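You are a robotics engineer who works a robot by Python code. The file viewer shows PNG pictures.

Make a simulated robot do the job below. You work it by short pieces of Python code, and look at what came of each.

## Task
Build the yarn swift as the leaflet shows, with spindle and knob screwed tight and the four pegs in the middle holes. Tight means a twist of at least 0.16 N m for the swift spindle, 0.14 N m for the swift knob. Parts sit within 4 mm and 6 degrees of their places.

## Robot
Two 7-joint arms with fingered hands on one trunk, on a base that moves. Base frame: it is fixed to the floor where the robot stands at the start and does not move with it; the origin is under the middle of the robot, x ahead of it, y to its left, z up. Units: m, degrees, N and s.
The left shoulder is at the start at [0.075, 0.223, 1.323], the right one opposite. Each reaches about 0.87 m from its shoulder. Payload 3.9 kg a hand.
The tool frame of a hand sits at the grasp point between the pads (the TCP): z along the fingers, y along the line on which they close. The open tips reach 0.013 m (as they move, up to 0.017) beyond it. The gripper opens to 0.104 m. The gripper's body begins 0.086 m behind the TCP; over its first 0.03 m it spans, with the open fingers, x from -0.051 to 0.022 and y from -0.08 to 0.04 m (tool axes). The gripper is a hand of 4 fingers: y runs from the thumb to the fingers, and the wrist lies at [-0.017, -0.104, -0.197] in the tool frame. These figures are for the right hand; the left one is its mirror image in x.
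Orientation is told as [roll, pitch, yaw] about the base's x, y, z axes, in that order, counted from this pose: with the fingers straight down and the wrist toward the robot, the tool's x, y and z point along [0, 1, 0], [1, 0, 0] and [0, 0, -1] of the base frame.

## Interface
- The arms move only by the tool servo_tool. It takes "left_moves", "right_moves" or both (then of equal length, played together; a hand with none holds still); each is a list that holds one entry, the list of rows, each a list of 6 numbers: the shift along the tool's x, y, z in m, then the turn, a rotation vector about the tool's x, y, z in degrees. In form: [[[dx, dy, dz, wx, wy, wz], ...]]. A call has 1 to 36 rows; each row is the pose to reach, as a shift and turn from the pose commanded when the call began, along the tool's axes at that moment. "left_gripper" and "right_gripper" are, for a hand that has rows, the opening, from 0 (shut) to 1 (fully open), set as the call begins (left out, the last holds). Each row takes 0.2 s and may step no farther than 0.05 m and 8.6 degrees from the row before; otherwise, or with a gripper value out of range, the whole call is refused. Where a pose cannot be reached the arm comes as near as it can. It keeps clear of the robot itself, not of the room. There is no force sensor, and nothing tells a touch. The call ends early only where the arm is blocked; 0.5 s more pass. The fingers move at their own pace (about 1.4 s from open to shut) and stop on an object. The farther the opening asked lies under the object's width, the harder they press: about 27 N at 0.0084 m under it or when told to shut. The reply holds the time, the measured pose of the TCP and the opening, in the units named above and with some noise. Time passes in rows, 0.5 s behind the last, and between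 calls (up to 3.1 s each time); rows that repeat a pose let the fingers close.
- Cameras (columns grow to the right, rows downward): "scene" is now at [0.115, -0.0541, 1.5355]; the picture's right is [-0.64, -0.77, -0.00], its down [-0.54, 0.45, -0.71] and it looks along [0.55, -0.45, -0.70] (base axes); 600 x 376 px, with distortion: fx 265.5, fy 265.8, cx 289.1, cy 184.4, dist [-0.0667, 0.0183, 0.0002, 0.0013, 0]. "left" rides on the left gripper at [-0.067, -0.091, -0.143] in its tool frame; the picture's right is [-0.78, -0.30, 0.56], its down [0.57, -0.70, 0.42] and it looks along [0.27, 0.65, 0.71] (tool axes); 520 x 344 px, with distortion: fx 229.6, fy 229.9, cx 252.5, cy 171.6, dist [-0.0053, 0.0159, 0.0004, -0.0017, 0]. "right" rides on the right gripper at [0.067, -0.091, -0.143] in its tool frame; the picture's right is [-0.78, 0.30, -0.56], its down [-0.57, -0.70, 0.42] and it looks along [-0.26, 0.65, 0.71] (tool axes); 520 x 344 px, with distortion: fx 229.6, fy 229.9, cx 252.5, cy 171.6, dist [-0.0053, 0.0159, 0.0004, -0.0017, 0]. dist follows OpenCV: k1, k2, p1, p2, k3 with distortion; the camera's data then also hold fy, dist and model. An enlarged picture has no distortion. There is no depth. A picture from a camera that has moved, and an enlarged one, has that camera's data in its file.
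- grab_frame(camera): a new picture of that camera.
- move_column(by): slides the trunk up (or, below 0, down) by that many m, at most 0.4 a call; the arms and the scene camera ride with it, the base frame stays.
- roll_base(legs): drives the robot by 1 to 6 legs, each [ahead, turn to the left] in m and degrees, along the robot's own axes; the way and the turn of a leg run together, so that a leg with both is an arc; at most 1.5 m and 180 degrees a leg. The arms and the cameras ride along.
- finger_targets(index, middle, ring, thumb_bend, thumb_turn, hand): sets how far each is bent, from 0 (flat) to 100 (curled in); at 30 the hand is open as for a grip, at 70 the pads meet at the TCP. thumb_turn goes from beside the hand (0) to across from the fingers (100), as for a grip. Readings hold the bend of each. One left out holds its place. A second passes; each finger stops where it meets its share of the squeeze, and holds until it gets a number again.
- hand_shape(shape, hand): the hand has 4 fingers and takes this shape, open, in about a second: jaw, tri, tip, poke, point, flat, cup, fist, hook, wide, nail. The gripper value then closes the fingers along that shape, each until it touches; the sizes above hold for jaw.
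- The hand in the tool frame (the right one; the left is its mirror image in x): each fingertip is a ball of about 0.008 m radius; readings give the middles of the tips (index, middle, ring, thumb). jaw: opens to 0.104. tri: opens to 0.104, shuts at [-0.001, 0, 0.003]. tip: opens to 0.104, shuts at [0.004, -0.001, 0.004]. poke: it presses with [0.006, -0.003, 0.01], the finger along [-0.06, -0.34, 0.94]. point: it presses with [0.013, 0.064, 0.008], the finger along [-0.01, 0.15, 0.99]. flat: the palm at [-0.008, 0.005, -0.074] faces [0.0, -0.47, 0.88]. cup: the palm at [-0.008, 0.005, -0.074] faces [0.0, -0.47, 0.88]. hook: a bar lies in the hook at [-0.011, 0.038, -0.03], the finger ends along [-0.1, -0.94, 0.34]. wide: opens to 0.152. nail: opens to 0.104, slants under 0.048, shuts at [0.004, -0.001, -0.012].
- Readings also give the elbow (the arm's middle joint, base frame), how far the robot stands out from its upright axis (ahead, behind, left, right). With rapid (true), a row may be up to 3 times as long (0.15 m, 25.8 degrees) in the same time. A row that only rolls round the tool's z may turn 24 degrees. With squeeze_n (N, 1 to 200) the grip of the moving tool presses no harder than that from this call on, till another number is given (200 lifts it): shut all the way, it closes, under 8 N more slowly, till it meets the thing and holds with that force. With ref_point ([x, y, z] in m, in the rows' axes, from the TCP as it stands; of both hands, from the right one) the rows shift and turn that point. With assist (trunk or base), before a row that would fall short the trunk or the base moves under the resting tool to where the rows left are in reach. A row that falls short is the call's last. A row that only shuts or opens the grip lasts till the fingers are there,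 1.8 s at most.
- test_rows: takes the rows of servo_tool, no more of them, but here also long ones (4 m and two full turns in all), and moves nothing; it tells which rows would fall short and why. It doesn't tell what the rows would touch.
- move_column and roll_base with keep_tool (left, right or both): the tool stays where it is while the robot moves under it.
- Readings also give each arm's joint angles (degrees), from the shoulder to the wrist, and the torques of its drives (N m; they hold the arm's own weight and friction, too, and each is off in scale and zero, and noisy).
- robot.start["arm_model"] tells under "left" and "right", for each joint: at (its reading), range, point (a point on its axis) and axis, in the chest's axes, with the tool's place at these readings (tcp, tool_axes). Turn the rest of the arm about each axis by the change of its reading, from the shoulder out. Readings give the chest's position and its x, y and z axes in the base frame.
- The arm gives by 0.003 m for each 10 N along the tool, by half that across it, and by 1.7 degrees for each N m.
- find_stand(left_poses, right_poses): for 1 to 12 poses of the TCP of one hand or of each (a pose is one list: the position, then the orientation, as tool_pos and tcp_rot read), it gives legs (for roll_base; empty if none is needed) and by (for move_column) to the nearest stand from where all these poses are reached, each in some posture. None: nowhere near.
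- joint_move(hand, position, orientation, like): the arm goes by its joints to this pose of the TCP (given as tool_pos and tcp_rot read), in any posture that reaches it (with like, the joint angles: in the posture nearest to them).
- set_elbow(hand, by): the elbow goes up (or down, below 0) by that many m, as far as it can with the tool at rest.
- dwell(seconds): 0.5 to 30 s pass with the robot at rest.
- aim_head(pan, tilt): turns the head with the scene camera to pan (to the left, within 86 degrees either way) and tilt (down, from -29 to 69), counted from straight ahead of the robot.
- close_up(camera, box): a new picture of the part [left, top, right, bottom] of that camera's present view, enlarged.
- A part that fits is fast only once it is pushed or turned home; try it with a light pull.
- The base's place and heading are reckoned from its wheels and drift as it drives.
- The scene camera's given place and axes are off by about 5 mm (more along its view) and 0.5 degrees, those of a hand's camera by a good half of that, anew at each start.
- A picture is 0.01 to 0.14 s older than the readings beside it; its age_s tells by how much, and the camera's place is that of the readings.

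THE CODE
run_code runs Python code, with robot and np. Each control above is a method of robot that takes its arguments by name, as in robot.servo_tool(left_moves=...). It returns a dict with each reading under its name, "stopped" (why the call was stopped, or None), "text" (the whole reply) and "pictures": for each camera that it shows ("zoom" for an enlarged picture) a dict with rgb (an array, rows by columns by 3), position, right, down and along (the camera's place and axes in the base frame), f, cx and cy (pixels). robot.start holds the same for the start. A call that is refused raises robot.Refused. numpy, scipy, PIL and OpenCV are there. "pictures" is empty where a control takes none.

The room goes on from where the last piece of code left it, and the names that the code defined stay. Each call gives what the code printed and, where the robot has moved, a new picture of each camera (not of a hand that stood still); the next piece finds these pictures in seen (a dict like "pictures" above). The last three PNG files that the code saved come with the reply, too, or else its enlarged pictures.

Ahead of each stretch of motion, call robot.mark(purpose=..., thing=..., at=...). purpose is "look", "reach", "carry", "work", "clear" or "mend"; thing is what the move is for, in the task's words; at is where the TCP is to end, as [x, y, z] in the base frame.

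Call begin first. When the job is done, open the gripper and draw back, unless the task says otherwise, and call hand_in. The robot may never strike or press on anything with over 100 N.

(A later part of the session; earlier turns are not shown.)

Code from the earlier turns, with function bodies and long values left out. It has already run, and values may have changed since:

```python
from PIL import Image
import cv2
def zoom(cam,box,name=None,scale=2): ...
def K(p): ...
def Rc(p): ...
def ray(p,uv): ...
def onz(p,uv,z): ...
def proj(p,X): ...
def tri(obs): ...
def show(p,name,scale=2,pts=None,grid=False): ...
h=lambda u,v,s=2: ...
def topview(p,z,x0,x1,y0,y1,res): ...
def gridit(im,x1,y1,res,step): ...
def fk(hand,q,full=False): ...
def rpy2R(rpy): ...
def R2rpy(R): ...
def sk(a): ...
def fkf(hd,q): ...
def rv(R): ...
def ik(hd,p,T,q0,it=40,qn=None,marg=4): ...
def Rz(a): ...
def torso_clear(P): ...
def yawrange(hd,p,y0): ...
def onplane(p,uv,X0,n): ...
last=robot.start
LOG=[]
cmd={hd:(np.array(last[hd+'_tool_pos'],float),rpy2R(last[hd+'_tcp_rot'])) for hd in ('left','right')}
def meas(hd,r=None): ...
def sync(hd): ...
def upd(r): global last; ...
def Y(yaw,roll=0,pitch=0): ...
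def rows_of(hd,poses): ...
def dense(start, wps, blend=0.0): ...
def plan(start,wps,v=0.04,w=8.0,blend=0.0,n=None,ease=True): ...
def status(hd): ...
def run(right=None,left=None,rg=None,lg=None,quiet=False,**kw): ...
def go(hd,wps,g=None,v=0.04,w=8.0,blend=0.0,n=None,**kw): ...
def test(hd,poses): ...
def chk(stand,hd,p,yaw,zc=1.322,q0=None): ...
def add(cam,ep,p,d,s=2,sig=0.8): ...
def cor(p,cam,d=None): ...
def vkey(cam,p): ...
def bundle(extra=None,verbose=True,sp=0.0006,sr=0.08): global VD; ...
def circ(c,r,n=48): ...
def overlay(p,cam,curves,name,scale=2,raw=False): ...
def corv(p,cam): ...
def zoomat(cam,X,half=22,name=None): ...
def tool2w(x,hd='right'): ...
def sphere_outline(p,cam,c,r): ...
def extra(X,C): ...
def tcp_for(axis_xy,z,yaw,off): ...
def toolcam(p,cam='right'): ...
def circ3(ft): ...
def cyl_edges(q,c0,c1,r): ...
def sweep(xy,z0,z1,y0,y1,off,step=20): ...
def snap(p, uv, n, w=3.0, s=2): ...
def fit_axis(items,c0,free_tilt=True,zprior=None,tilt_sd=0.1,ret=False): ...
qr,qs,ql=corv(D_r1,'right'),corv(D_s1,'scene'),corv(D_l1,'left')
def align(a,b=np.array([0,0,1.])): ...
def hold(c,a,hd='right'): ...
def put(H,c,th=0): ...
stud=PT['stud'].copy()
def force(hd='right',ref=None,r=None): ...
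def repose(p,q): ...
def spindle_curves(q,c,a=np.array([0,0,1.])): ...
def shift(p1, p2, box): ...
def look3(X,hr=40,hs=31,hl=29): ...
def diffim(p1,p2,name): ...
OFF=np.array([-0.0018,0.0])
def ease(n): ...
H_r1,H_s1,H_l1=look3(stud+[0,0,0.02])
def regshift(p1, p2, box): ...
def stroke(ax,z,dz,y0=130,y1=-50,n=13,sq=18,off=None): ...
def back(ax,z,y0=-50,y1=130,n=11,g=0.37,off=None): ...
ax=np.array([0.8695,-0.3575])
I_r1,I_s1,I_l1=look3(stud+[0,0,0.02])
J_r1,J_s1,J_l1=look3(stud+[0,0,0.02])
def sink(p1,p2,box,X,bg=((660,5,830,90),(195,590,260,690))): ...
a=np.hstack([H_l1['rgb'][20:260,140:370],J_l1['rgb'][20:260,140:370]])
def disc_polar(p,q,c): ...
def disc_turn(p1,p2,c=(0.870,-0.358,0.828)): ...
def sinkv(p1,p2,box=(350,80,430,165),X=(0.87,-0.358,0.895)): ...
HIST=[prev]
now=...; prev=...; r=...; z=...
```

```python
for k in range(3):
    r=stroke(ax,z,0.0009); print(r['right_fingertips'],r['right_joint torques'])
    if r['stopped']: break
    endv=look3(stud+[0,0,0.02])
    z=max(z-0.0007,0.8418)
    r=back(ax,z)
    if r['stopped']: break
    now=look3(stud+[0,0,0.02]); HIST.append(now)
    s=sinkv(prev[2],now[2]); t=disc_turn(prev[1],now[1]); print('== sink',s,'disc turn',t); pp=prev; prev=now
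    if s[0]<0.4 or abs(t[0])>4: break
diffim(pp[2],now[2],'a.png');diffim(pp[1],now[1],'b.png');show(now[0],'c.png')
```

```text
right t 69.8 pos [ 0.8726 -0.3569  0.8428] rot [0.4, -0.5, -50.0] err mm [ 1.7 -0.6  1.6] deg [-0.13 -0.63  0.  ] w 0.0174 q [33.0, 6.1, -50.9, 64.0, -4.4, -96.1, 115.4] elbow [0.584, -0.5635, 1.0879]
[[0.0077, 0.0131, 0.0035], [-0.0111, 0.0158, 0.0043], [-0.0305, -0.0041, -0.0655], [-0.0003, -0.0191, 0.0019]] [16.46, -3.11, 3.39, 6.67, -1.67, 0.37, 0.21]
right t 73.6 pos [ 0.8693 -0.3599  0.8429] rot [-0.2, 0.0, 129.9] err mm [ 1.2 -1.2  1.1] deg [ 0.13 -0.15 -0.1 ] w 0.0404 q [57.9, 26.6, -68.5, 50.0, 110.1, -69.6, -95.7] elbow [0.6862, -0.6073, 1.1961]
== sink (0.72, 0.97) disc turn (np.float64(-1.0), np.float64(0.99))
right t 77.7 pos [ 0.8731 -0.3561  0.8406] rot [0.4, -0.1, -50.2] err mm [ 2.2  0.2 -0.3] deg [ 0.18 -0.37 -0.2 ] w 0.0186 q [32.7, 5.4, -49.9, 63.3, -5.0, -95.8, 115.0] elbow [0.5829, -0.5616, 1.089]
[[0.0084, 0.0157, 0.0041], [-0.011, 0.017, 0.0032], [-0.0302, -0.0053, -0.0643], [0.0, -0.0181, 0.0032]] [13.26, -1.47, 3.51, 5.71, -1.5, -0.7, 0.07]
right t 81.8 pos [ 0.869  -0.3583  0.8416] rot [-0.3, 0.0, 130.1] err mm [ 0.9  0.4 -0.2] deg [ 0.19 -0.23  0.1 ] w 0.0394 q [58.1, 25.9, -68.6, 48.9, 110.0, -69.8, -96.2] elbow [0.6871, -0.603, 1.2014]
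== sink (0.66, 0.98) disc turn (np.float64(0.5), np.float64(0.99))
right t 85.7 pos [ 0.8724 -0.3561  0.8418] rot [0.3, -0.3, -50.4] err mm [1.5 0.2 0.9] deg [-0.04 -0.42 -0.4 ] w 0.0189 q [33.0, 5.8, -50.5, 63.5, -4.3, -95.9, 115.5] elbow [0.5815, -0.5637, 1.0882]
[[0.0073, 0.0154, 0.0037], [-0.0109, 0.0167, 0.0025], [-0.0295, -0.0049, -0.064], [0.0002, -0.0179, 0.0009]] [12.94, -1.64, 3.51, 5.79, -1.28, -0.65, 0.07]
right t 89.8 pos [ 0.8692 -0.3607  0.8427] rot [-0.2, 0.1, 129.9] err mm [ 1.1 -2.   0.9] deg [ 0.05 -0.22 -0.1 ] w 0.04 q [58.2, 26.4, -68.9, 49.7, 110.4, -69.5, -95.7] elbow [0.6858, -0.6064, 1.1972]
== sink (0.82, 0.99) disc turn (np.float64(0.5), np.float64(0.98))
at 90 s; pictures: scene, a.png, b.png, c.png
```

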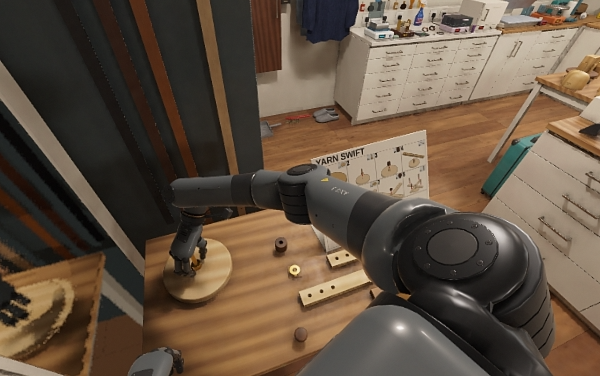

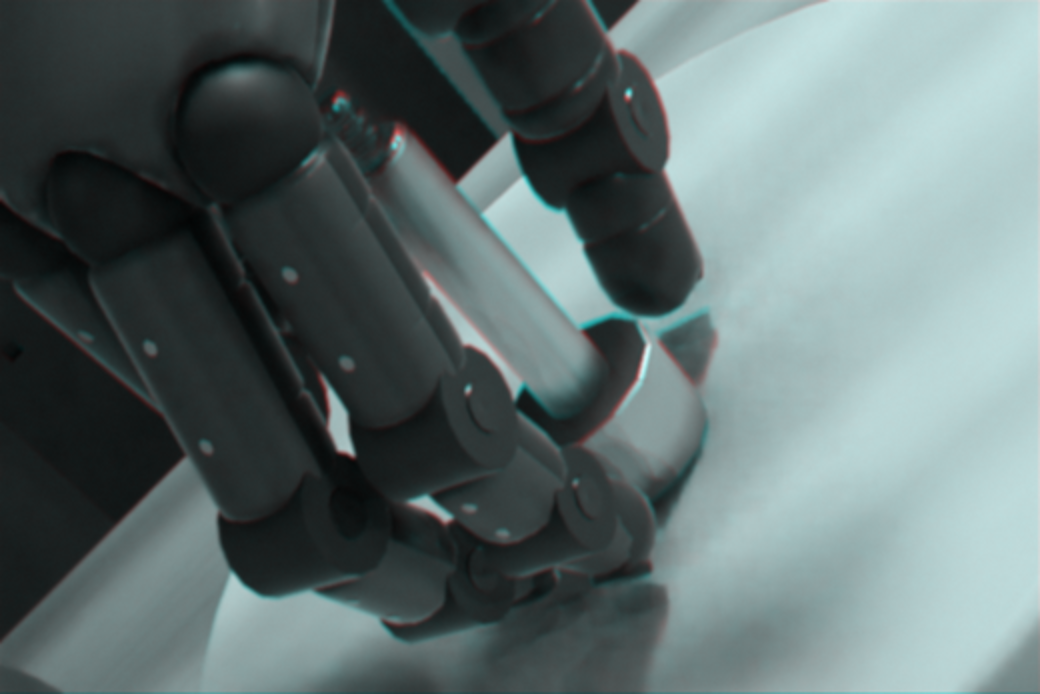

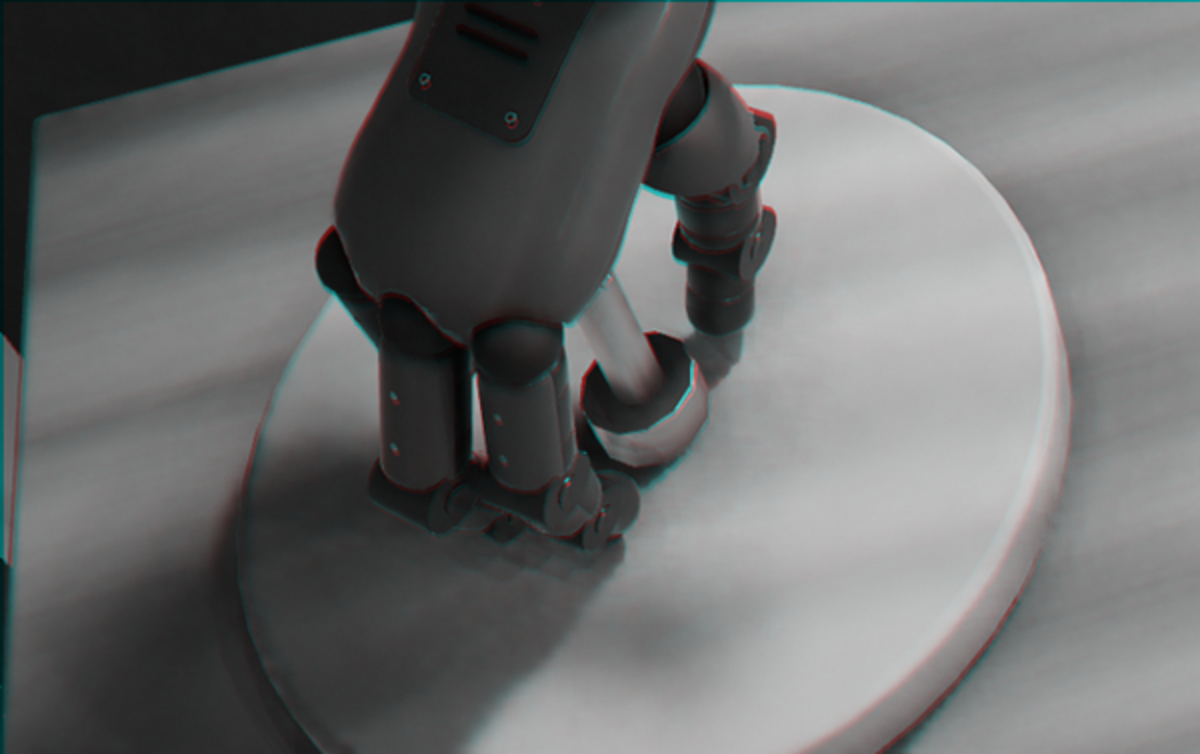

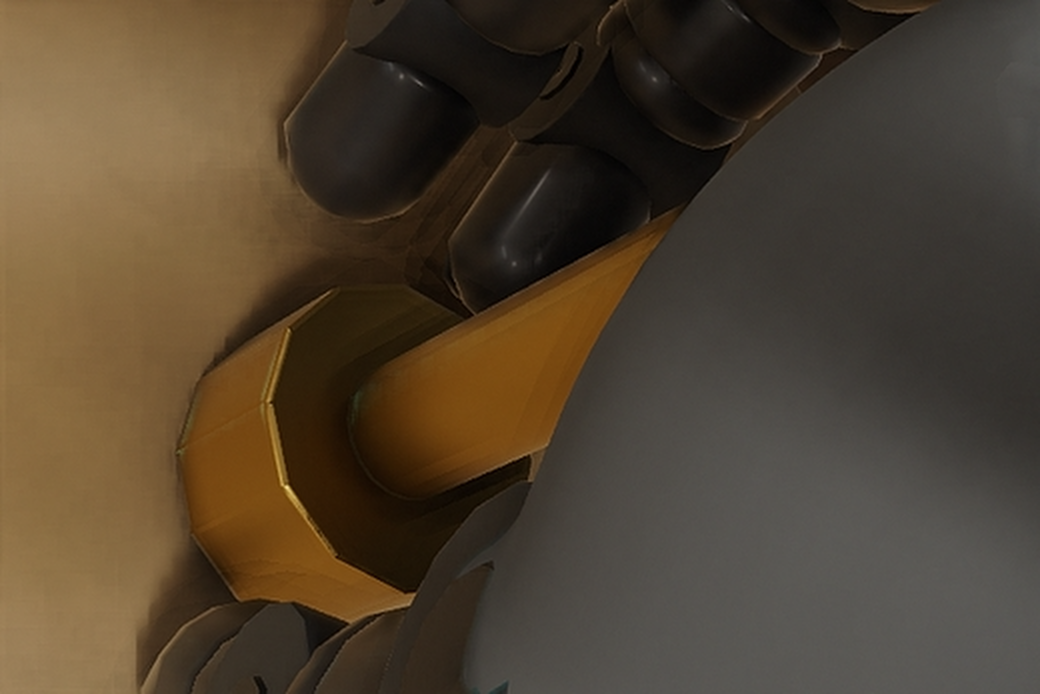

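```python
r=run(right=[cmd['right']],rg=0.0,squeeze_n=200); print(r['right_fingertips'],r['right_joint torques'])
K0=look3(stud+[0,0,0.02])
r=run(right=[tcp_for(ax,0.8418-0.0013*min(1,0.35+s),130-60*s,OFF) for s in ease(8)]); print(r['right_fingertips'],r['right_joint torques'])
K1=look3(stud+[0,0,0.02])
print(disc_turn(K0[1],K1[1]))
diffim(K0[0],K1[0],'a.png');show(K1[1],'b.png');show(K1[2],'c.png')
```

```text
right t 91.7 pos [ 0.8694 -0.3609  0.8423] rot [-0.1, 0.1, 129.8] err mm [ 1.3 -2.2  0.5] deg [-0.01 -0.14 -0.2 ] w 0.0185 q [58.2, 26.4, -68.9, 49.5, 110.4, -69.5, -95.7] elbow [0.6876, -0.6071, 1.197]
[[0.008, 0.0152, 0.0031], [-0.0116, 0.0167, 0.0026], [-0.0286, -0.0076, -0.0591], [-0.0006, -0.0175, 0.002]] [19.12, 3.09, 5.95, 2.98, 0.29, 0.01, 0.16]
right t 93.6 pos [ 0.868  -0.3577  0.842 ] rot [0.0, -0.2, 70.2] err mm [ 0.2 -0.8  1.5] deg [ 0.19 -0.07  0.2 ] w 0.0175 q [52.4, 47.2, -85.0, 88.4, 63.8, -23.6, 4.3] elbow [0.672, -0.7149, 1.2093]
[[0.0076, 0.0141, 0.0036], [-0.0116, 0.0167, 0.0026], [-0.0303, -0.0049, -0.0636], [-0.0016, -0.0186, 0.0019]] [15.91, 4.25, 8.52, 2.82, -0.58, 0.97, 0.14]
(np.float64(-44.0), np.float64(0.38))
at 94 s; pictures: scene, right, a.png, b.png, c.png
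```

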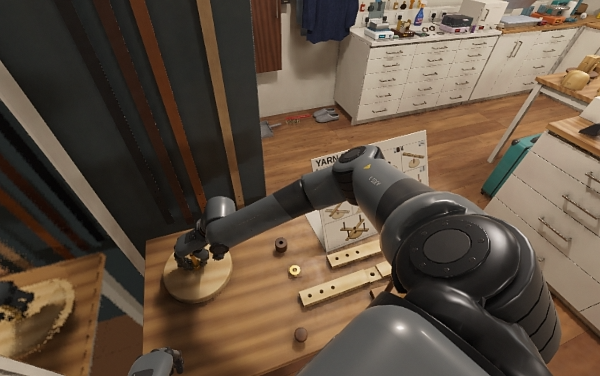

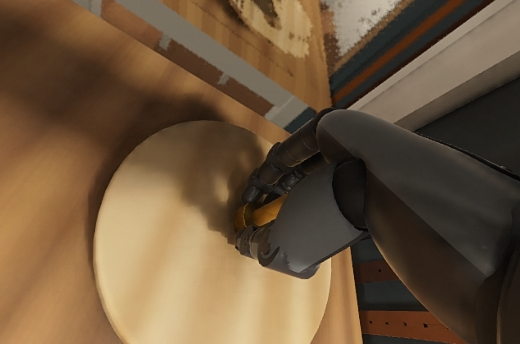

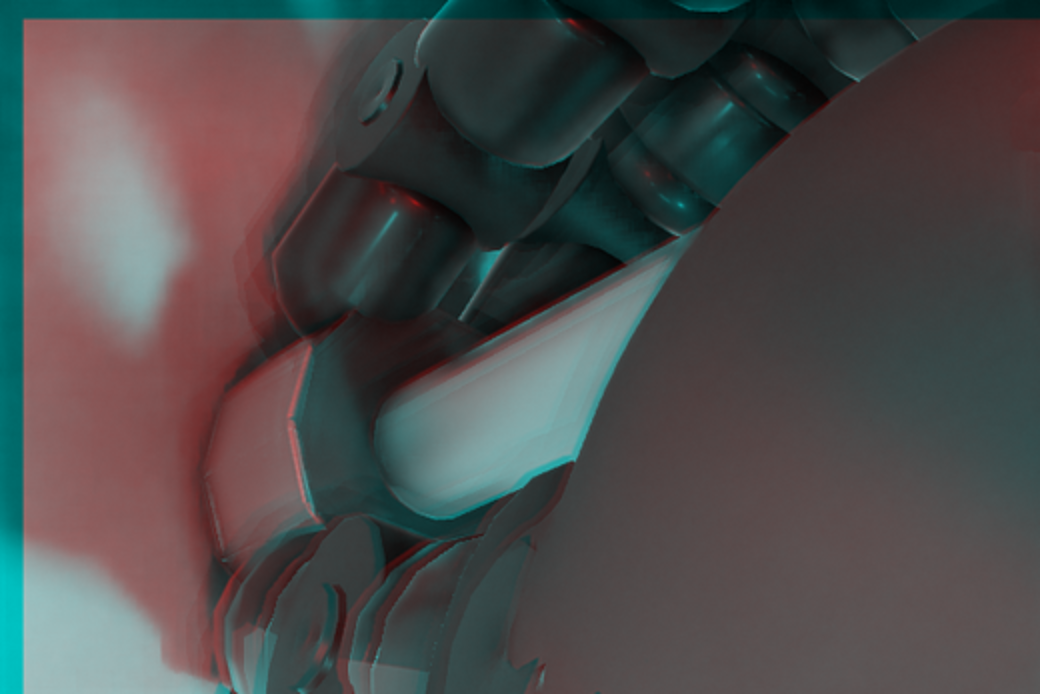

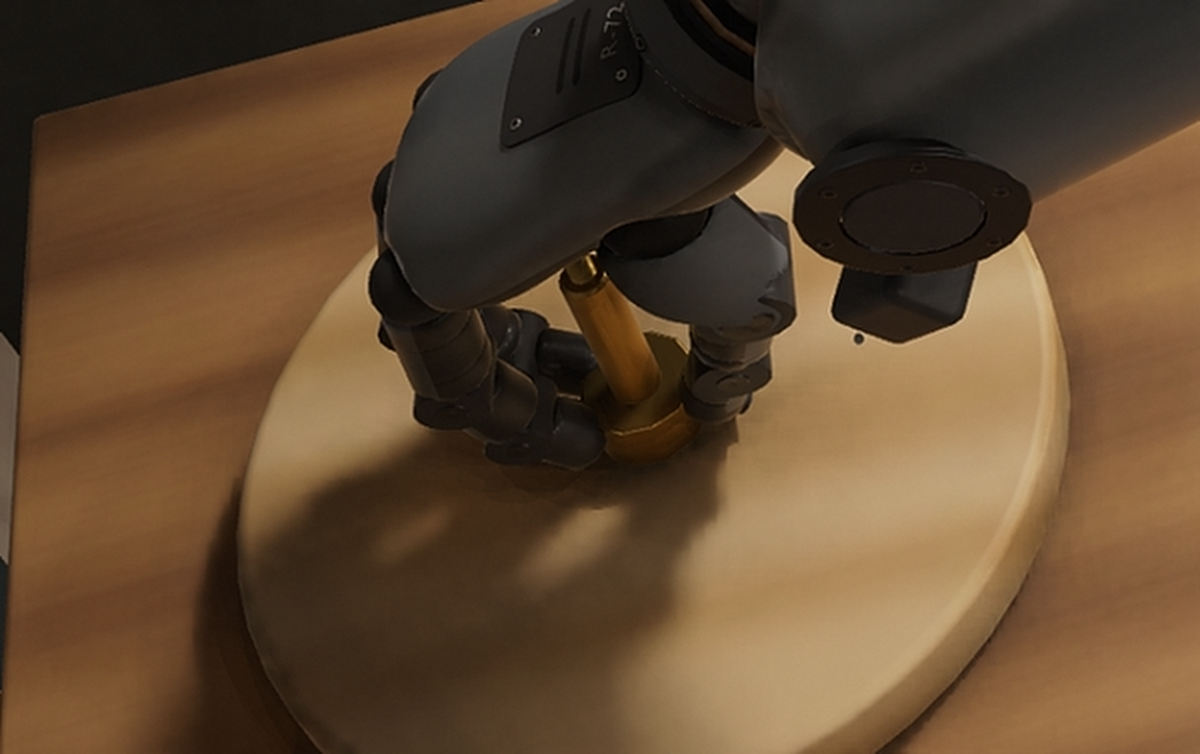

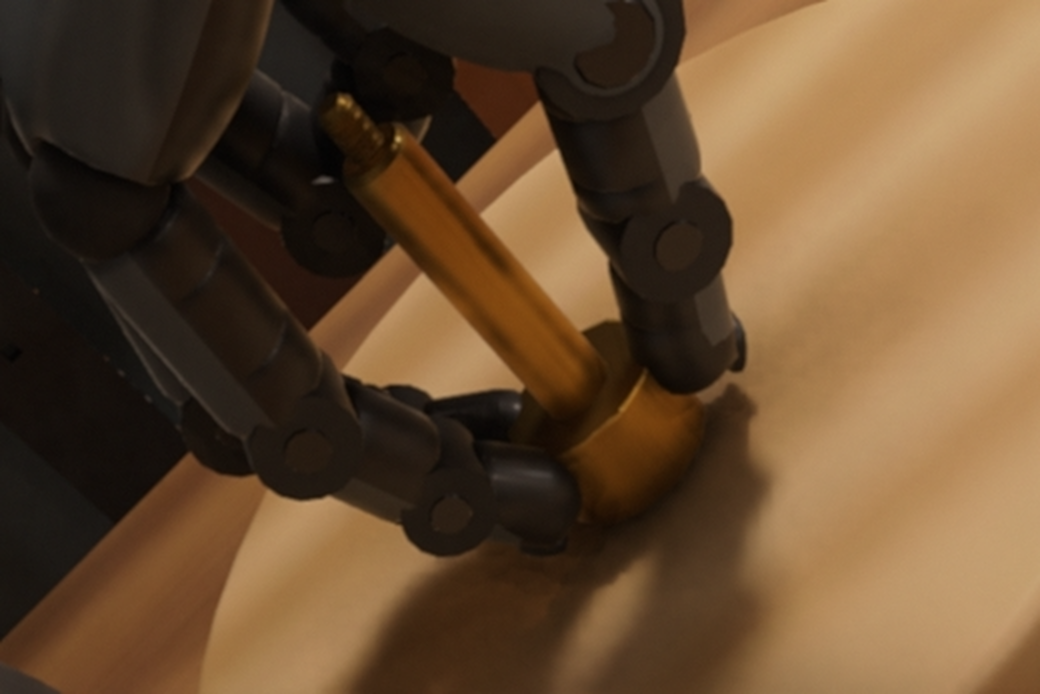

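```python
r=run(right=[tcp_for(ax,0.8405-0.0004*s,70-120*s,OFF) for s in ease(11)],rapid=True); print(r['right_fingertips'],r['right_joint torques'])
K2=look3(stud+[0,0,0.02])
diffim(K1[0],K2[0],'a.png');diffim(endv[1],K2[1],'b.png');diffim(endv[2],K2[2],'c.png')
```

```text
right t 96.3 pos [ 0.8723 -0.3608  0.84  ] rot [0.0, -0.7, -50.4] err mm [ 1.4 -4.5 -0.1] deg [-0.54 -0.45 -0.4 ] w 0.0066 q [33.1, 6.0, -51.1, 63.2, -4.0, -96.0, 115.8] elbow [0.5839, -0.5637, 1.0905]
[[0.008, 0.009, 0.0036], [-0.0105, 0.0026, -0.0009], [-0.0303, -0.0049, -0.0636], [0.0031, 0.0, -0.0018]] [14.68, -5.51, 2.26, 7.18, -0.8, 0.34, 0.11]
at 96 s; pictures: scene, right, a.png, b.png, c.png
```

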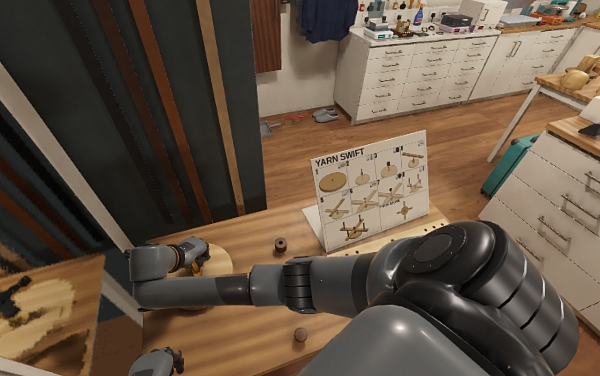

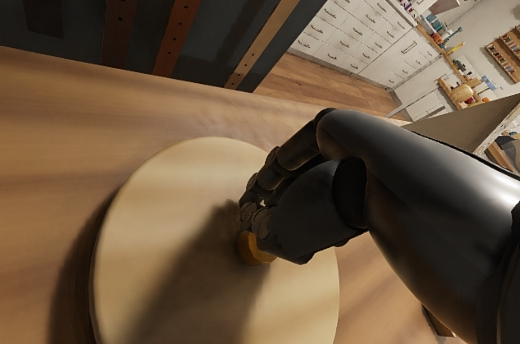

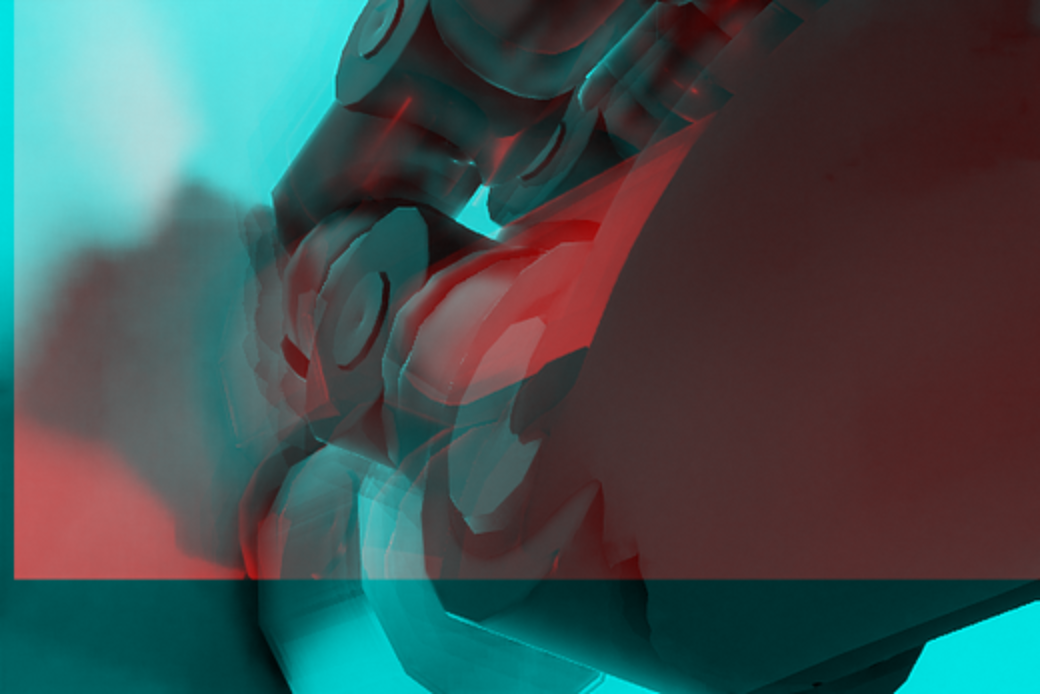

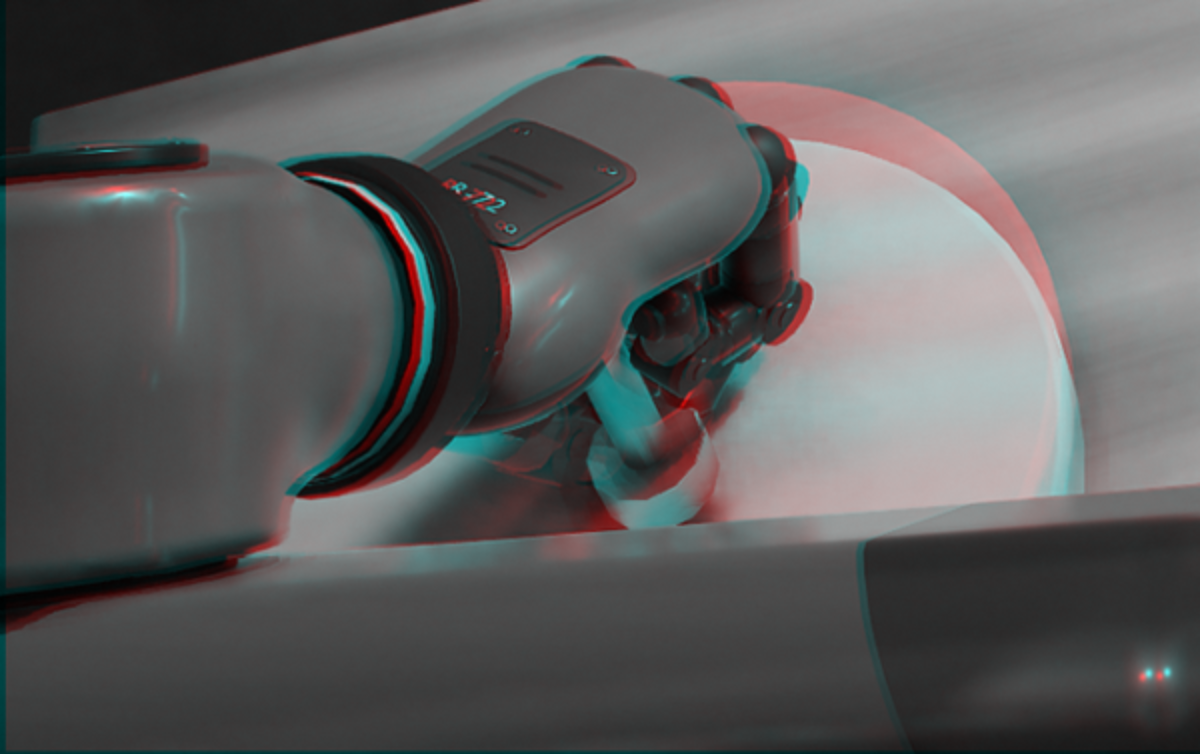

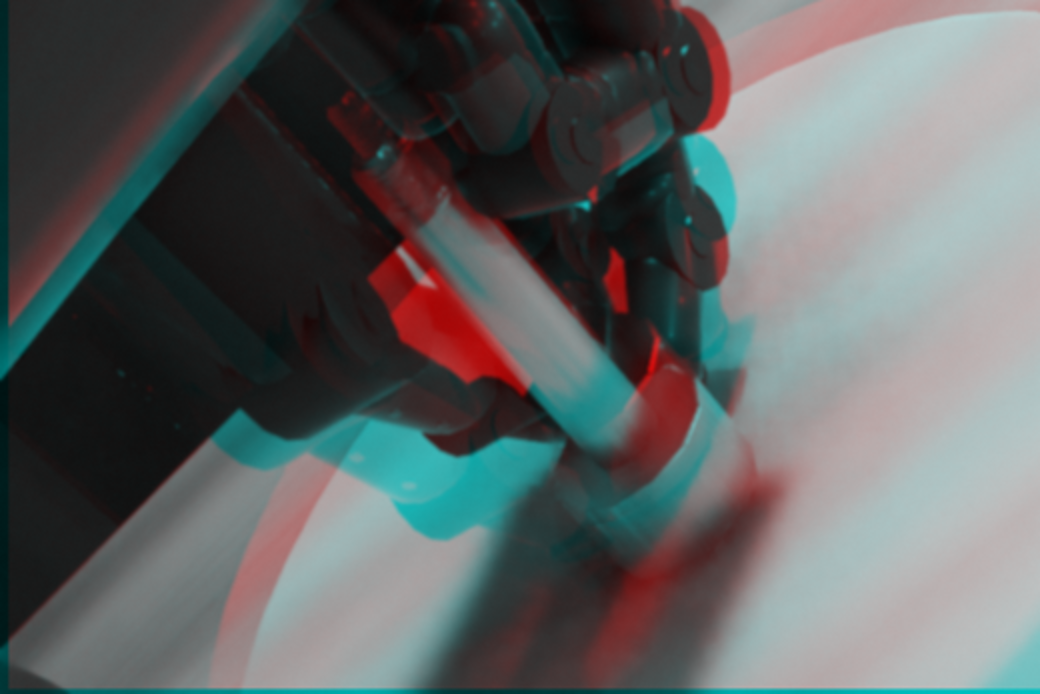

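```python
K3=zoom('right',[215,170,335,290],'a.png'); show(K2[1],'b.png'); show(K2[2],'c.png')
print(last['right_bend'])
for L in LOG[-30:]:
    if 'right_joint torques' in L: print(L['time_s'],L['right_tcp_rot'][2],L['right_grip_width'],L['right_joint torques'])
```

```text
[70.0, 73.0, 100.0, 69.0, 100.0]
0.9 0.0 0.1037 [-1.59, 12.36, 7.78, 3.8, -0.19, 0.72, 0.1]
3.2 62.2 0.0622 [-2.02, 5.77, 6.1, 4.88, 0.16, 0.26, 0.11]
12.5 76.6 0.0622 [-1.18, 6.62, 5.74, 4.27, 0.05, 0.35, 0.1]
14.7 83.8 0.0519 [-1.05, 3.13, 4.22, 7.32, 0.09, 0.31, 0.07]
16.1 83.8 0.0415 [-1.14, 3.48, 3.44, 7.14, -0.01, 0.28, 0.08]
17.8 83.8 0.0189 [-0.08, 4.64, 3.36, 7.26, 0.13, 0.23, 0.14]
20.8 129.8 0.0165 [17.27, 2.73, 4.62, 6.71, 0.11, 0.08, 0.19]
22.7 129.8 0.0165 [19.4, 2.33, 3.25, 6.28, 0.08, -0.01, 0.15]
25.3 39.9 0.0164 [12.33, -1.24, 3.38, 8.4, -1.16, 1.17, 0.07]
28.0 -50.4 0.0162 [14.16, -3.1, 2.23, 6.4, -1.4, -0.9, 0.07]
32.0 129.9 0.0378 [19.17, 3.57, 5.97, 2.41, 0.04, -0.08, 0.11]
32.5 129.8 0.0378 [19.29, 3.8, 6.25, 2.46, 0.04, -0.1, 0.1]
36.7 -50.2 0.0163 [12.05, -1.36, 3.13, 4.88, -0.84, -0.68, 0.05]
40.7 129.7 0.0371 [19.52, 3.23, 5.78, 2.19, 0.05, -0.01, 0.12]
45.0 -50.2 0.0163 [13.9, -2.67, 2.96, 6.18, -1.07, -0.51, -0.02]
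49.0 129.8 0.0375 [19.06, 3.98, 6.08, 2.18, 0.04, 0.05, 0.14]
53.2 -50.3 0.0171 [13.72, -2.97, 2.85, 5.89, -0.95, -0.82, 0.03]
57.3 130.2 0.0392 [19.29, 3.42, 5.61, 2.2, 0.04, -0.1, 0.13]
61.4 -50.2 0.0179 [15.04, -4.3, 2.87, 7.2, -1.17, 0.31, 0.15]
65.5 130.1 0.0394 [18.53, 3.64, 6.31, 2.32, 0.13, 0.06, 0.05]
69.8 -50.0 0.0174 [16.46, -3.11, 3.39, 6.67, -1.67, 0.37, 0.21]
73.6 129.9 0.0404 [18.8, 3.89, 5.63, 2.22, 0.06, -0.05, 0.08]
77.7 -50.2 0.0186 [13.26, -1.47, 3.51, 5.71, -1.5, -0.7, 0.07]
81.8 130.1 0.0394 [19.52, 3.52, 5.56, 2.14, 0.08, -0.1, 0.11]
85.7 -50.4 0.0189 [12.94, -1.64, 3.51, 5.79, -1.28, -0.65, 0.07]
89.8 129.9 0.04 [18.82, 3.26, 6.43, 2.13, 0.2, 0.04, 0.09]
91.7 129.8 0.0185 [19.12, 3.09, 5.95, 2.98, 0.29, 0.01, 0.16]
93.6 70.2 0.0175 [15.91, 4.25, 8.52, 2.82, -0.58, 0.97, 0.14]
96.3 -50.4 0.0066 [14.68, -5.51, 2.26, 7.18, -0.8, 0.34, 0.11]
at 96 s; pictures: a.png, b.png, c.png
```

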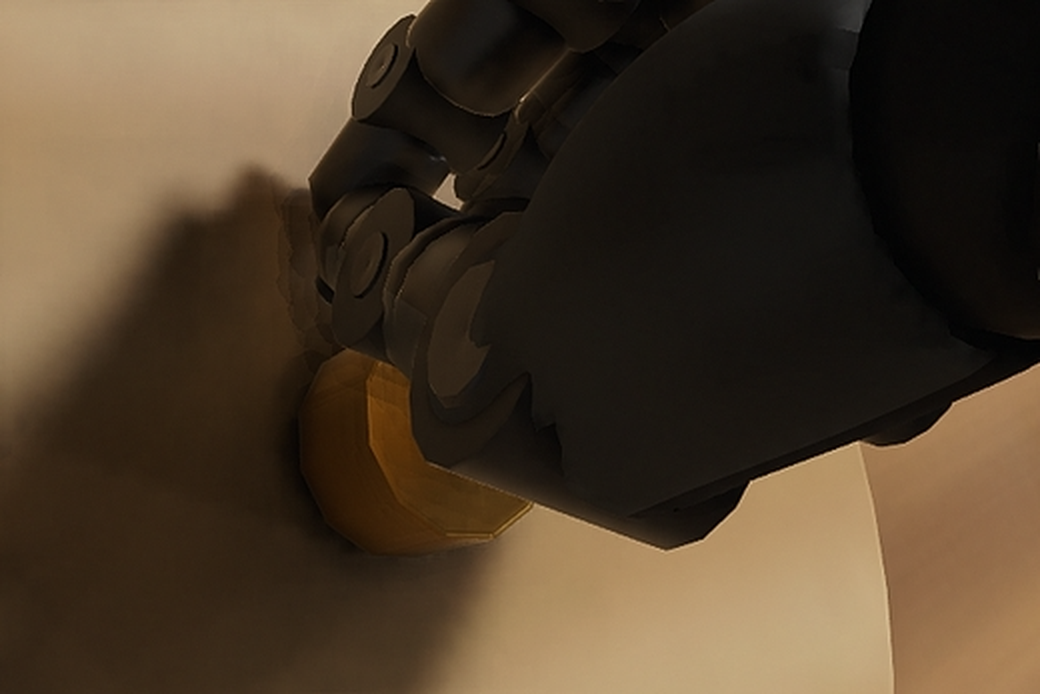

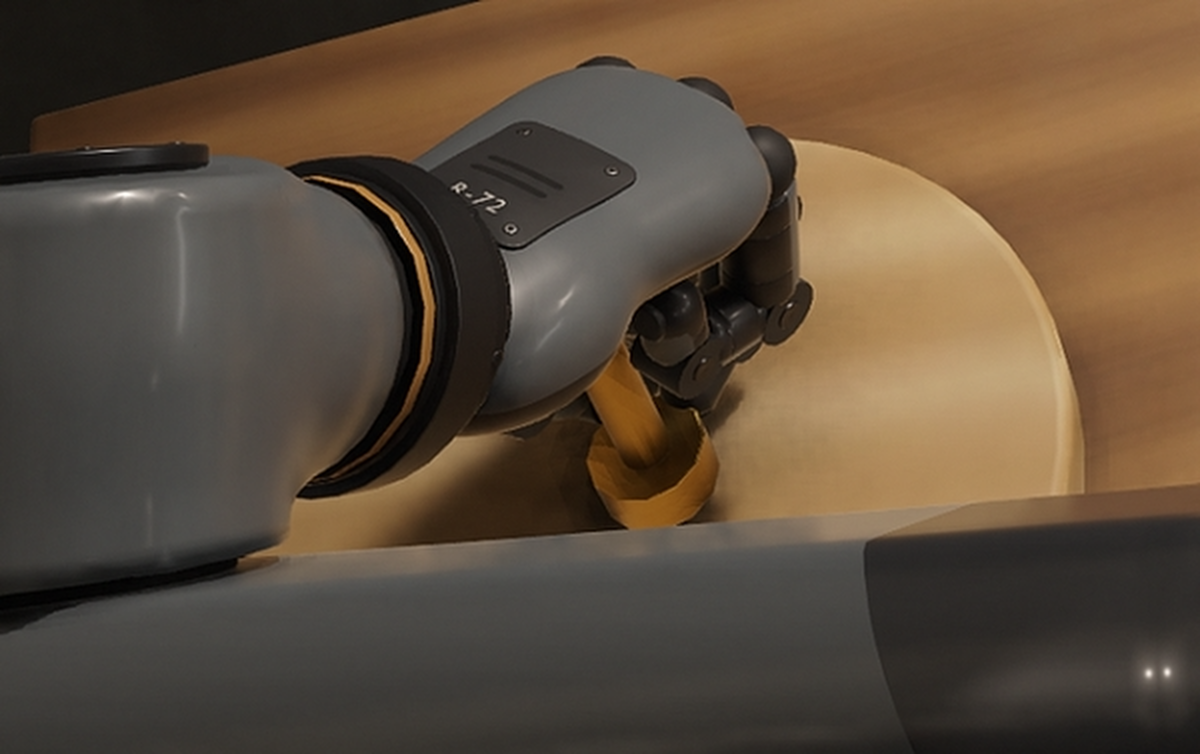

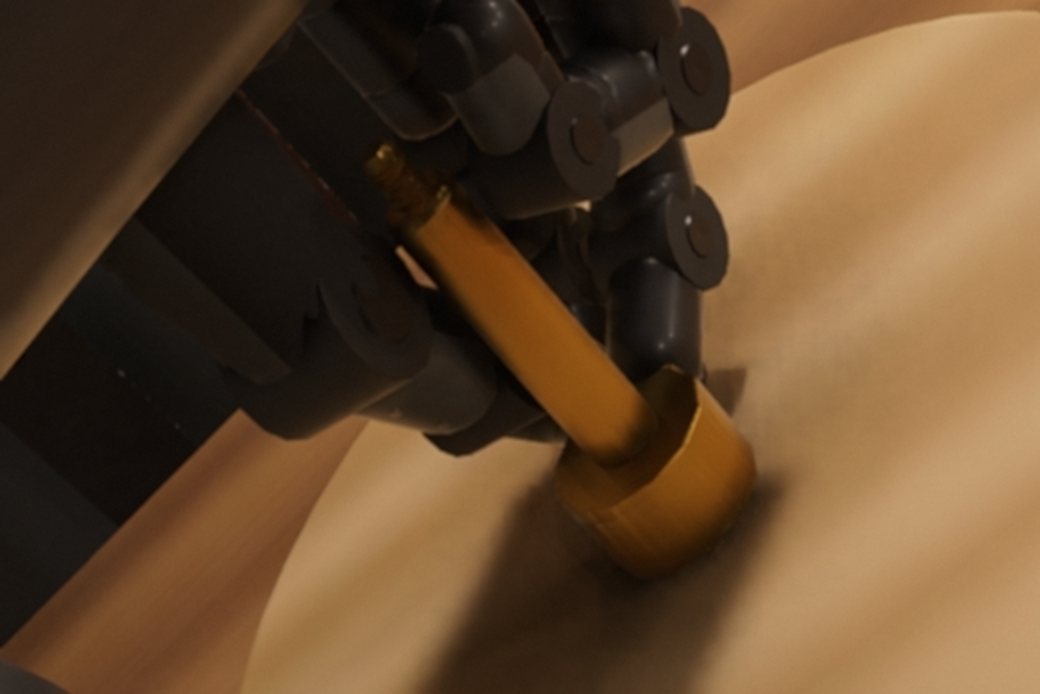

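```python
q3=corv(K3,'right'); qs3=repose(K2[1],qs); ql3=repose(K2[2],ql)
it=[(q3,h(*uv),'c',0.0137,0) for uv in [(301,405),(299,465),(326,520),(372,553)]]+[(q3,h(*uv),'c',0.0134,0.016) for uv in [(368,377),(371,449),(398,502),(448,535),(493,536),(531,505)]]
it+=[(ql3,snap(K2[2],uv,(0.77,-0.64)),'e',0.006,0) for uv in [(500,240),(560,308),(620,375),(470,320),(540,402)]]
it+=[(qs3,h(*uv),'c',0.0134,0.016) for uv in [(587,460),(594,487),(617,502),(648,498),(679,483),(699,455),(703,428)]]
it+=[(ql3,h(*uv),'c',0.0134,0.016) for uv in [(694,378),(698,408),(683,447)]]
c,a=fit_axis(it,[0.852,-0.365,0.828],free_tilt=False)
p,R=meas('right'); print('tool',R.T@(c-p), cmd['right'][1].T@(c-cmd['right'][0]))
```

```text
axis pt [ 0.8535 -0.3562  0.8273] +- [0.18 0.14 0.22] tilt deg [-0.  0.] +- [0. 0.] res [-0.1 -0.5 -1.7 -2.2  1.1  0.2  0.  -1.  -0.1  1.  -1.1 -0.6 -0.5 -2.2  1.2  1.1  2.3  2.7  1.1  1.2  0.3  0.   0.5  0.   0.6 -0.   0. ]
tool [-0.0115 -0.0157  0.0125] [-0.0132 -0.0113  0.0128]
at 96 s; pictures: none, as the robot has not moved
```

```python
robot.mark(purpose='mend',thing='swift spindle',at=[0.853,-0.355,0.841])
p,R=cmd['right']; ax=np.array([0.8530,-0.3554])
a0=(p+R@np.array([0.003,0.001,-0.001]),R)
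ps=[a0,a0,a0,tcp_for((ax+a0[0][:2])/2,0.8415,-46,OFF),tcp_for(ax,0.8415,-36,OFF)]+[tcp_for(ax,0.8415-0.001*s,-36+146*s,OFF) for s in ease(9)]
r=run(right=ps,rg=0.45,rapid=True)
r=upd(robot.hand_shape(shape='flat',hand='left')); print(r['left_fingertips'],r['left_bend'],r['left_tool_pos'],r['left_tcp_rot'])
M0=look3(np.array([0.8535,-0.356,0.85]))
show(M0[0],'a.png');show(M0[1],'b.png')
```

```text
right t 99.9 pos [ 0.8537 -0.3567  0.8405] rot [-0.2, 0.1, 110.0] err mm [ 2.4 -0.7  0. ] deg [-0.03 -0.22  0.  ] w 0.048 q [55.1, 38.7, -74.8, 71.8, 108.4, -49.4, -70.4] elbow [0.6845, -0.6689, 1.2047]
[[-0.0158, 0.091, -0.0194], [0.0103, 0.1025, -0.0166], [0.039, 0.0941, -0.0211], [-0.0465, 0.0526, -0.0437]] [4.0, 2.0, 3.0, 33.0, 6.0] [0.578, -0.2762, 0.9285] [-0.3, 0.0, -12.1]
at 101 s; pictures: scene, right, left, a.png, b.png
```

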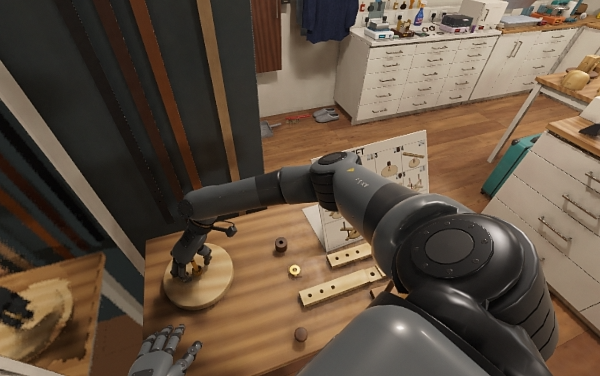

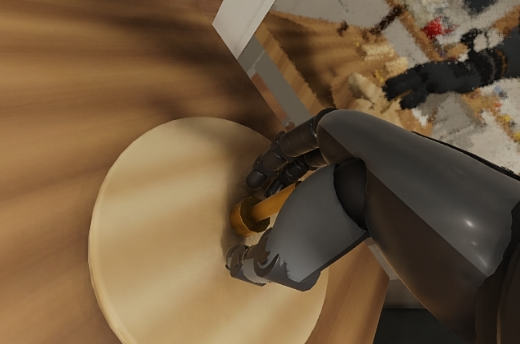

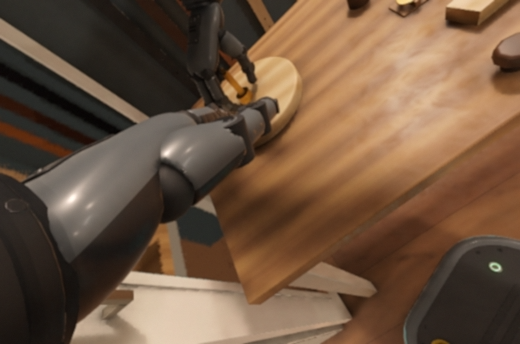

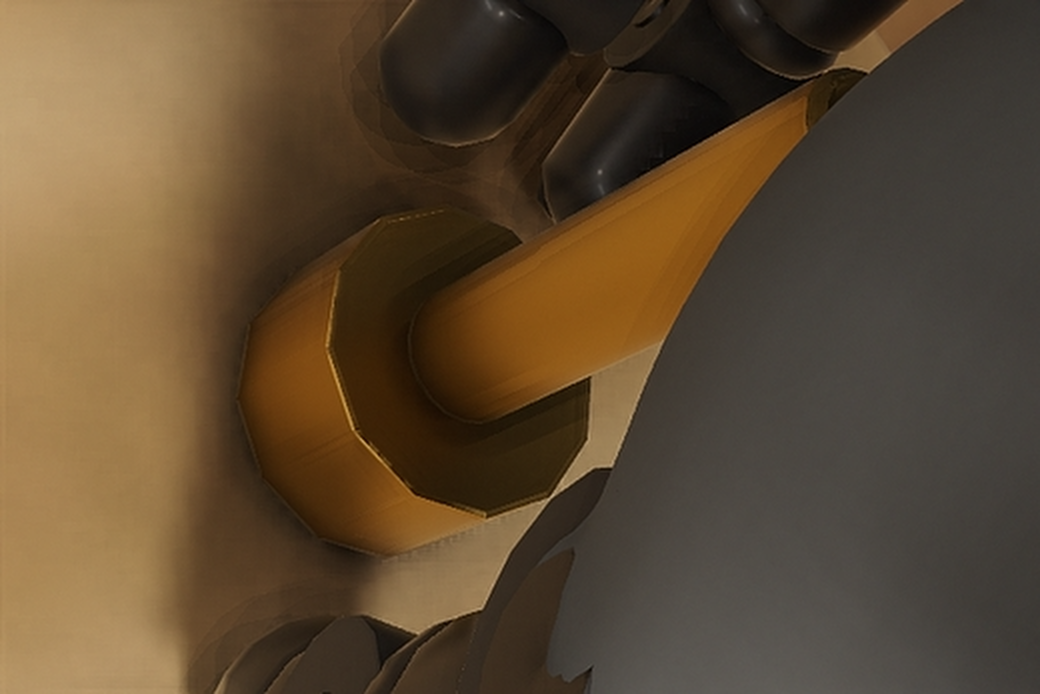

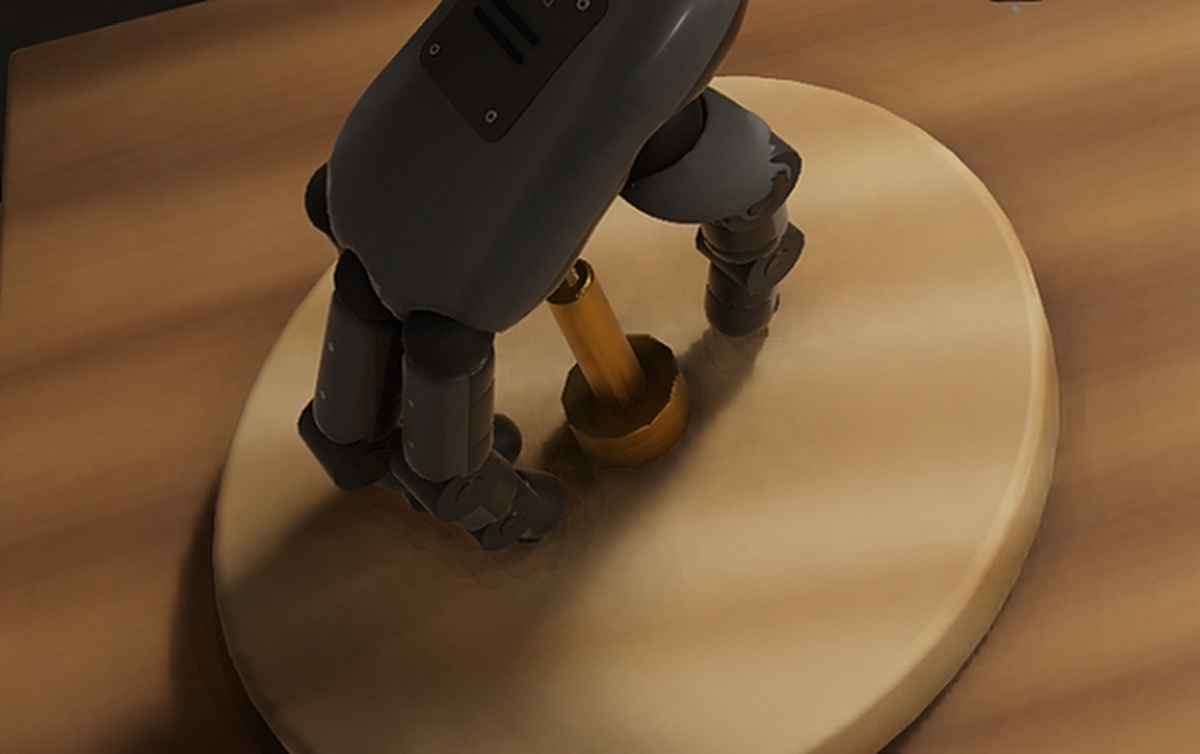

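```python
LPARK=cmd['left']
robot.mark(purpose='work',thing='swift base',at=[0.683,-0.335,0.81])
ps=plan(cmd['left'],[((0.683,-0.335,0.86),Y(-12)),((0.683,-0.335,0.826),Y(-12))],blend=0.025,v=0.035)+[(np.array([0.683,-0.335,z]),Y(-12)) for z in (0.820,0.815,0.8105)]
t0=last['left_joint torques']
r=run(left=ps); print(t0,r['left_joint torques'],r['left_fingertips'],r['left_bend']); status('right')
M1=look3(np.array([0.8535,-0.356,0.85]))
show(M1[2],'a.png');diffim(M0[1],M1[1],'b.png')
```

```text
left t 103.3 pos [ 0.6845 -0.3345  0.8112] rot [-0.2, -0.5, -12.2] err mm [1.5 0.5 0.7] deg [-0.3  -0.45 -0.2 ] w 0.0957 q [1.5, 22.2, -59.3, 102.8, -11.9, -54.2, 42.8] elbow [0.2994, -0.0968, 1.0435]
[2.07, 1.49, 2.36, 8.89, -1.31, 0.66, 0.12] [4.76, -1.69, 2.08, 7.47, -0.93, 0.37, 0.12] [[-0.0167, 0.0951, -0.0242], [0.0115, 0.1065, -0.021], [0.0386, 0.0968, -0.0235], [-0.0418, 0.0559, -0.0463]] [0.0, 0.0, 0.0, 70.0, 0.0]
right t 103.3 pos [ 0.8536 -0.3565  0.8409] rot [-0.1, 0.1, 110.0] err mm [ 2.3 -0.5  0.4] deg [-0.06 -0.13  0.  ] w 0.048 q [55.1, 38.6, -74.8, 71.8, 108.4, -49.5, -70.3] elbow [0.6845, -0.6689, 1.2047]
at 103 s; pictures: scene, left, a.png, b.png
```

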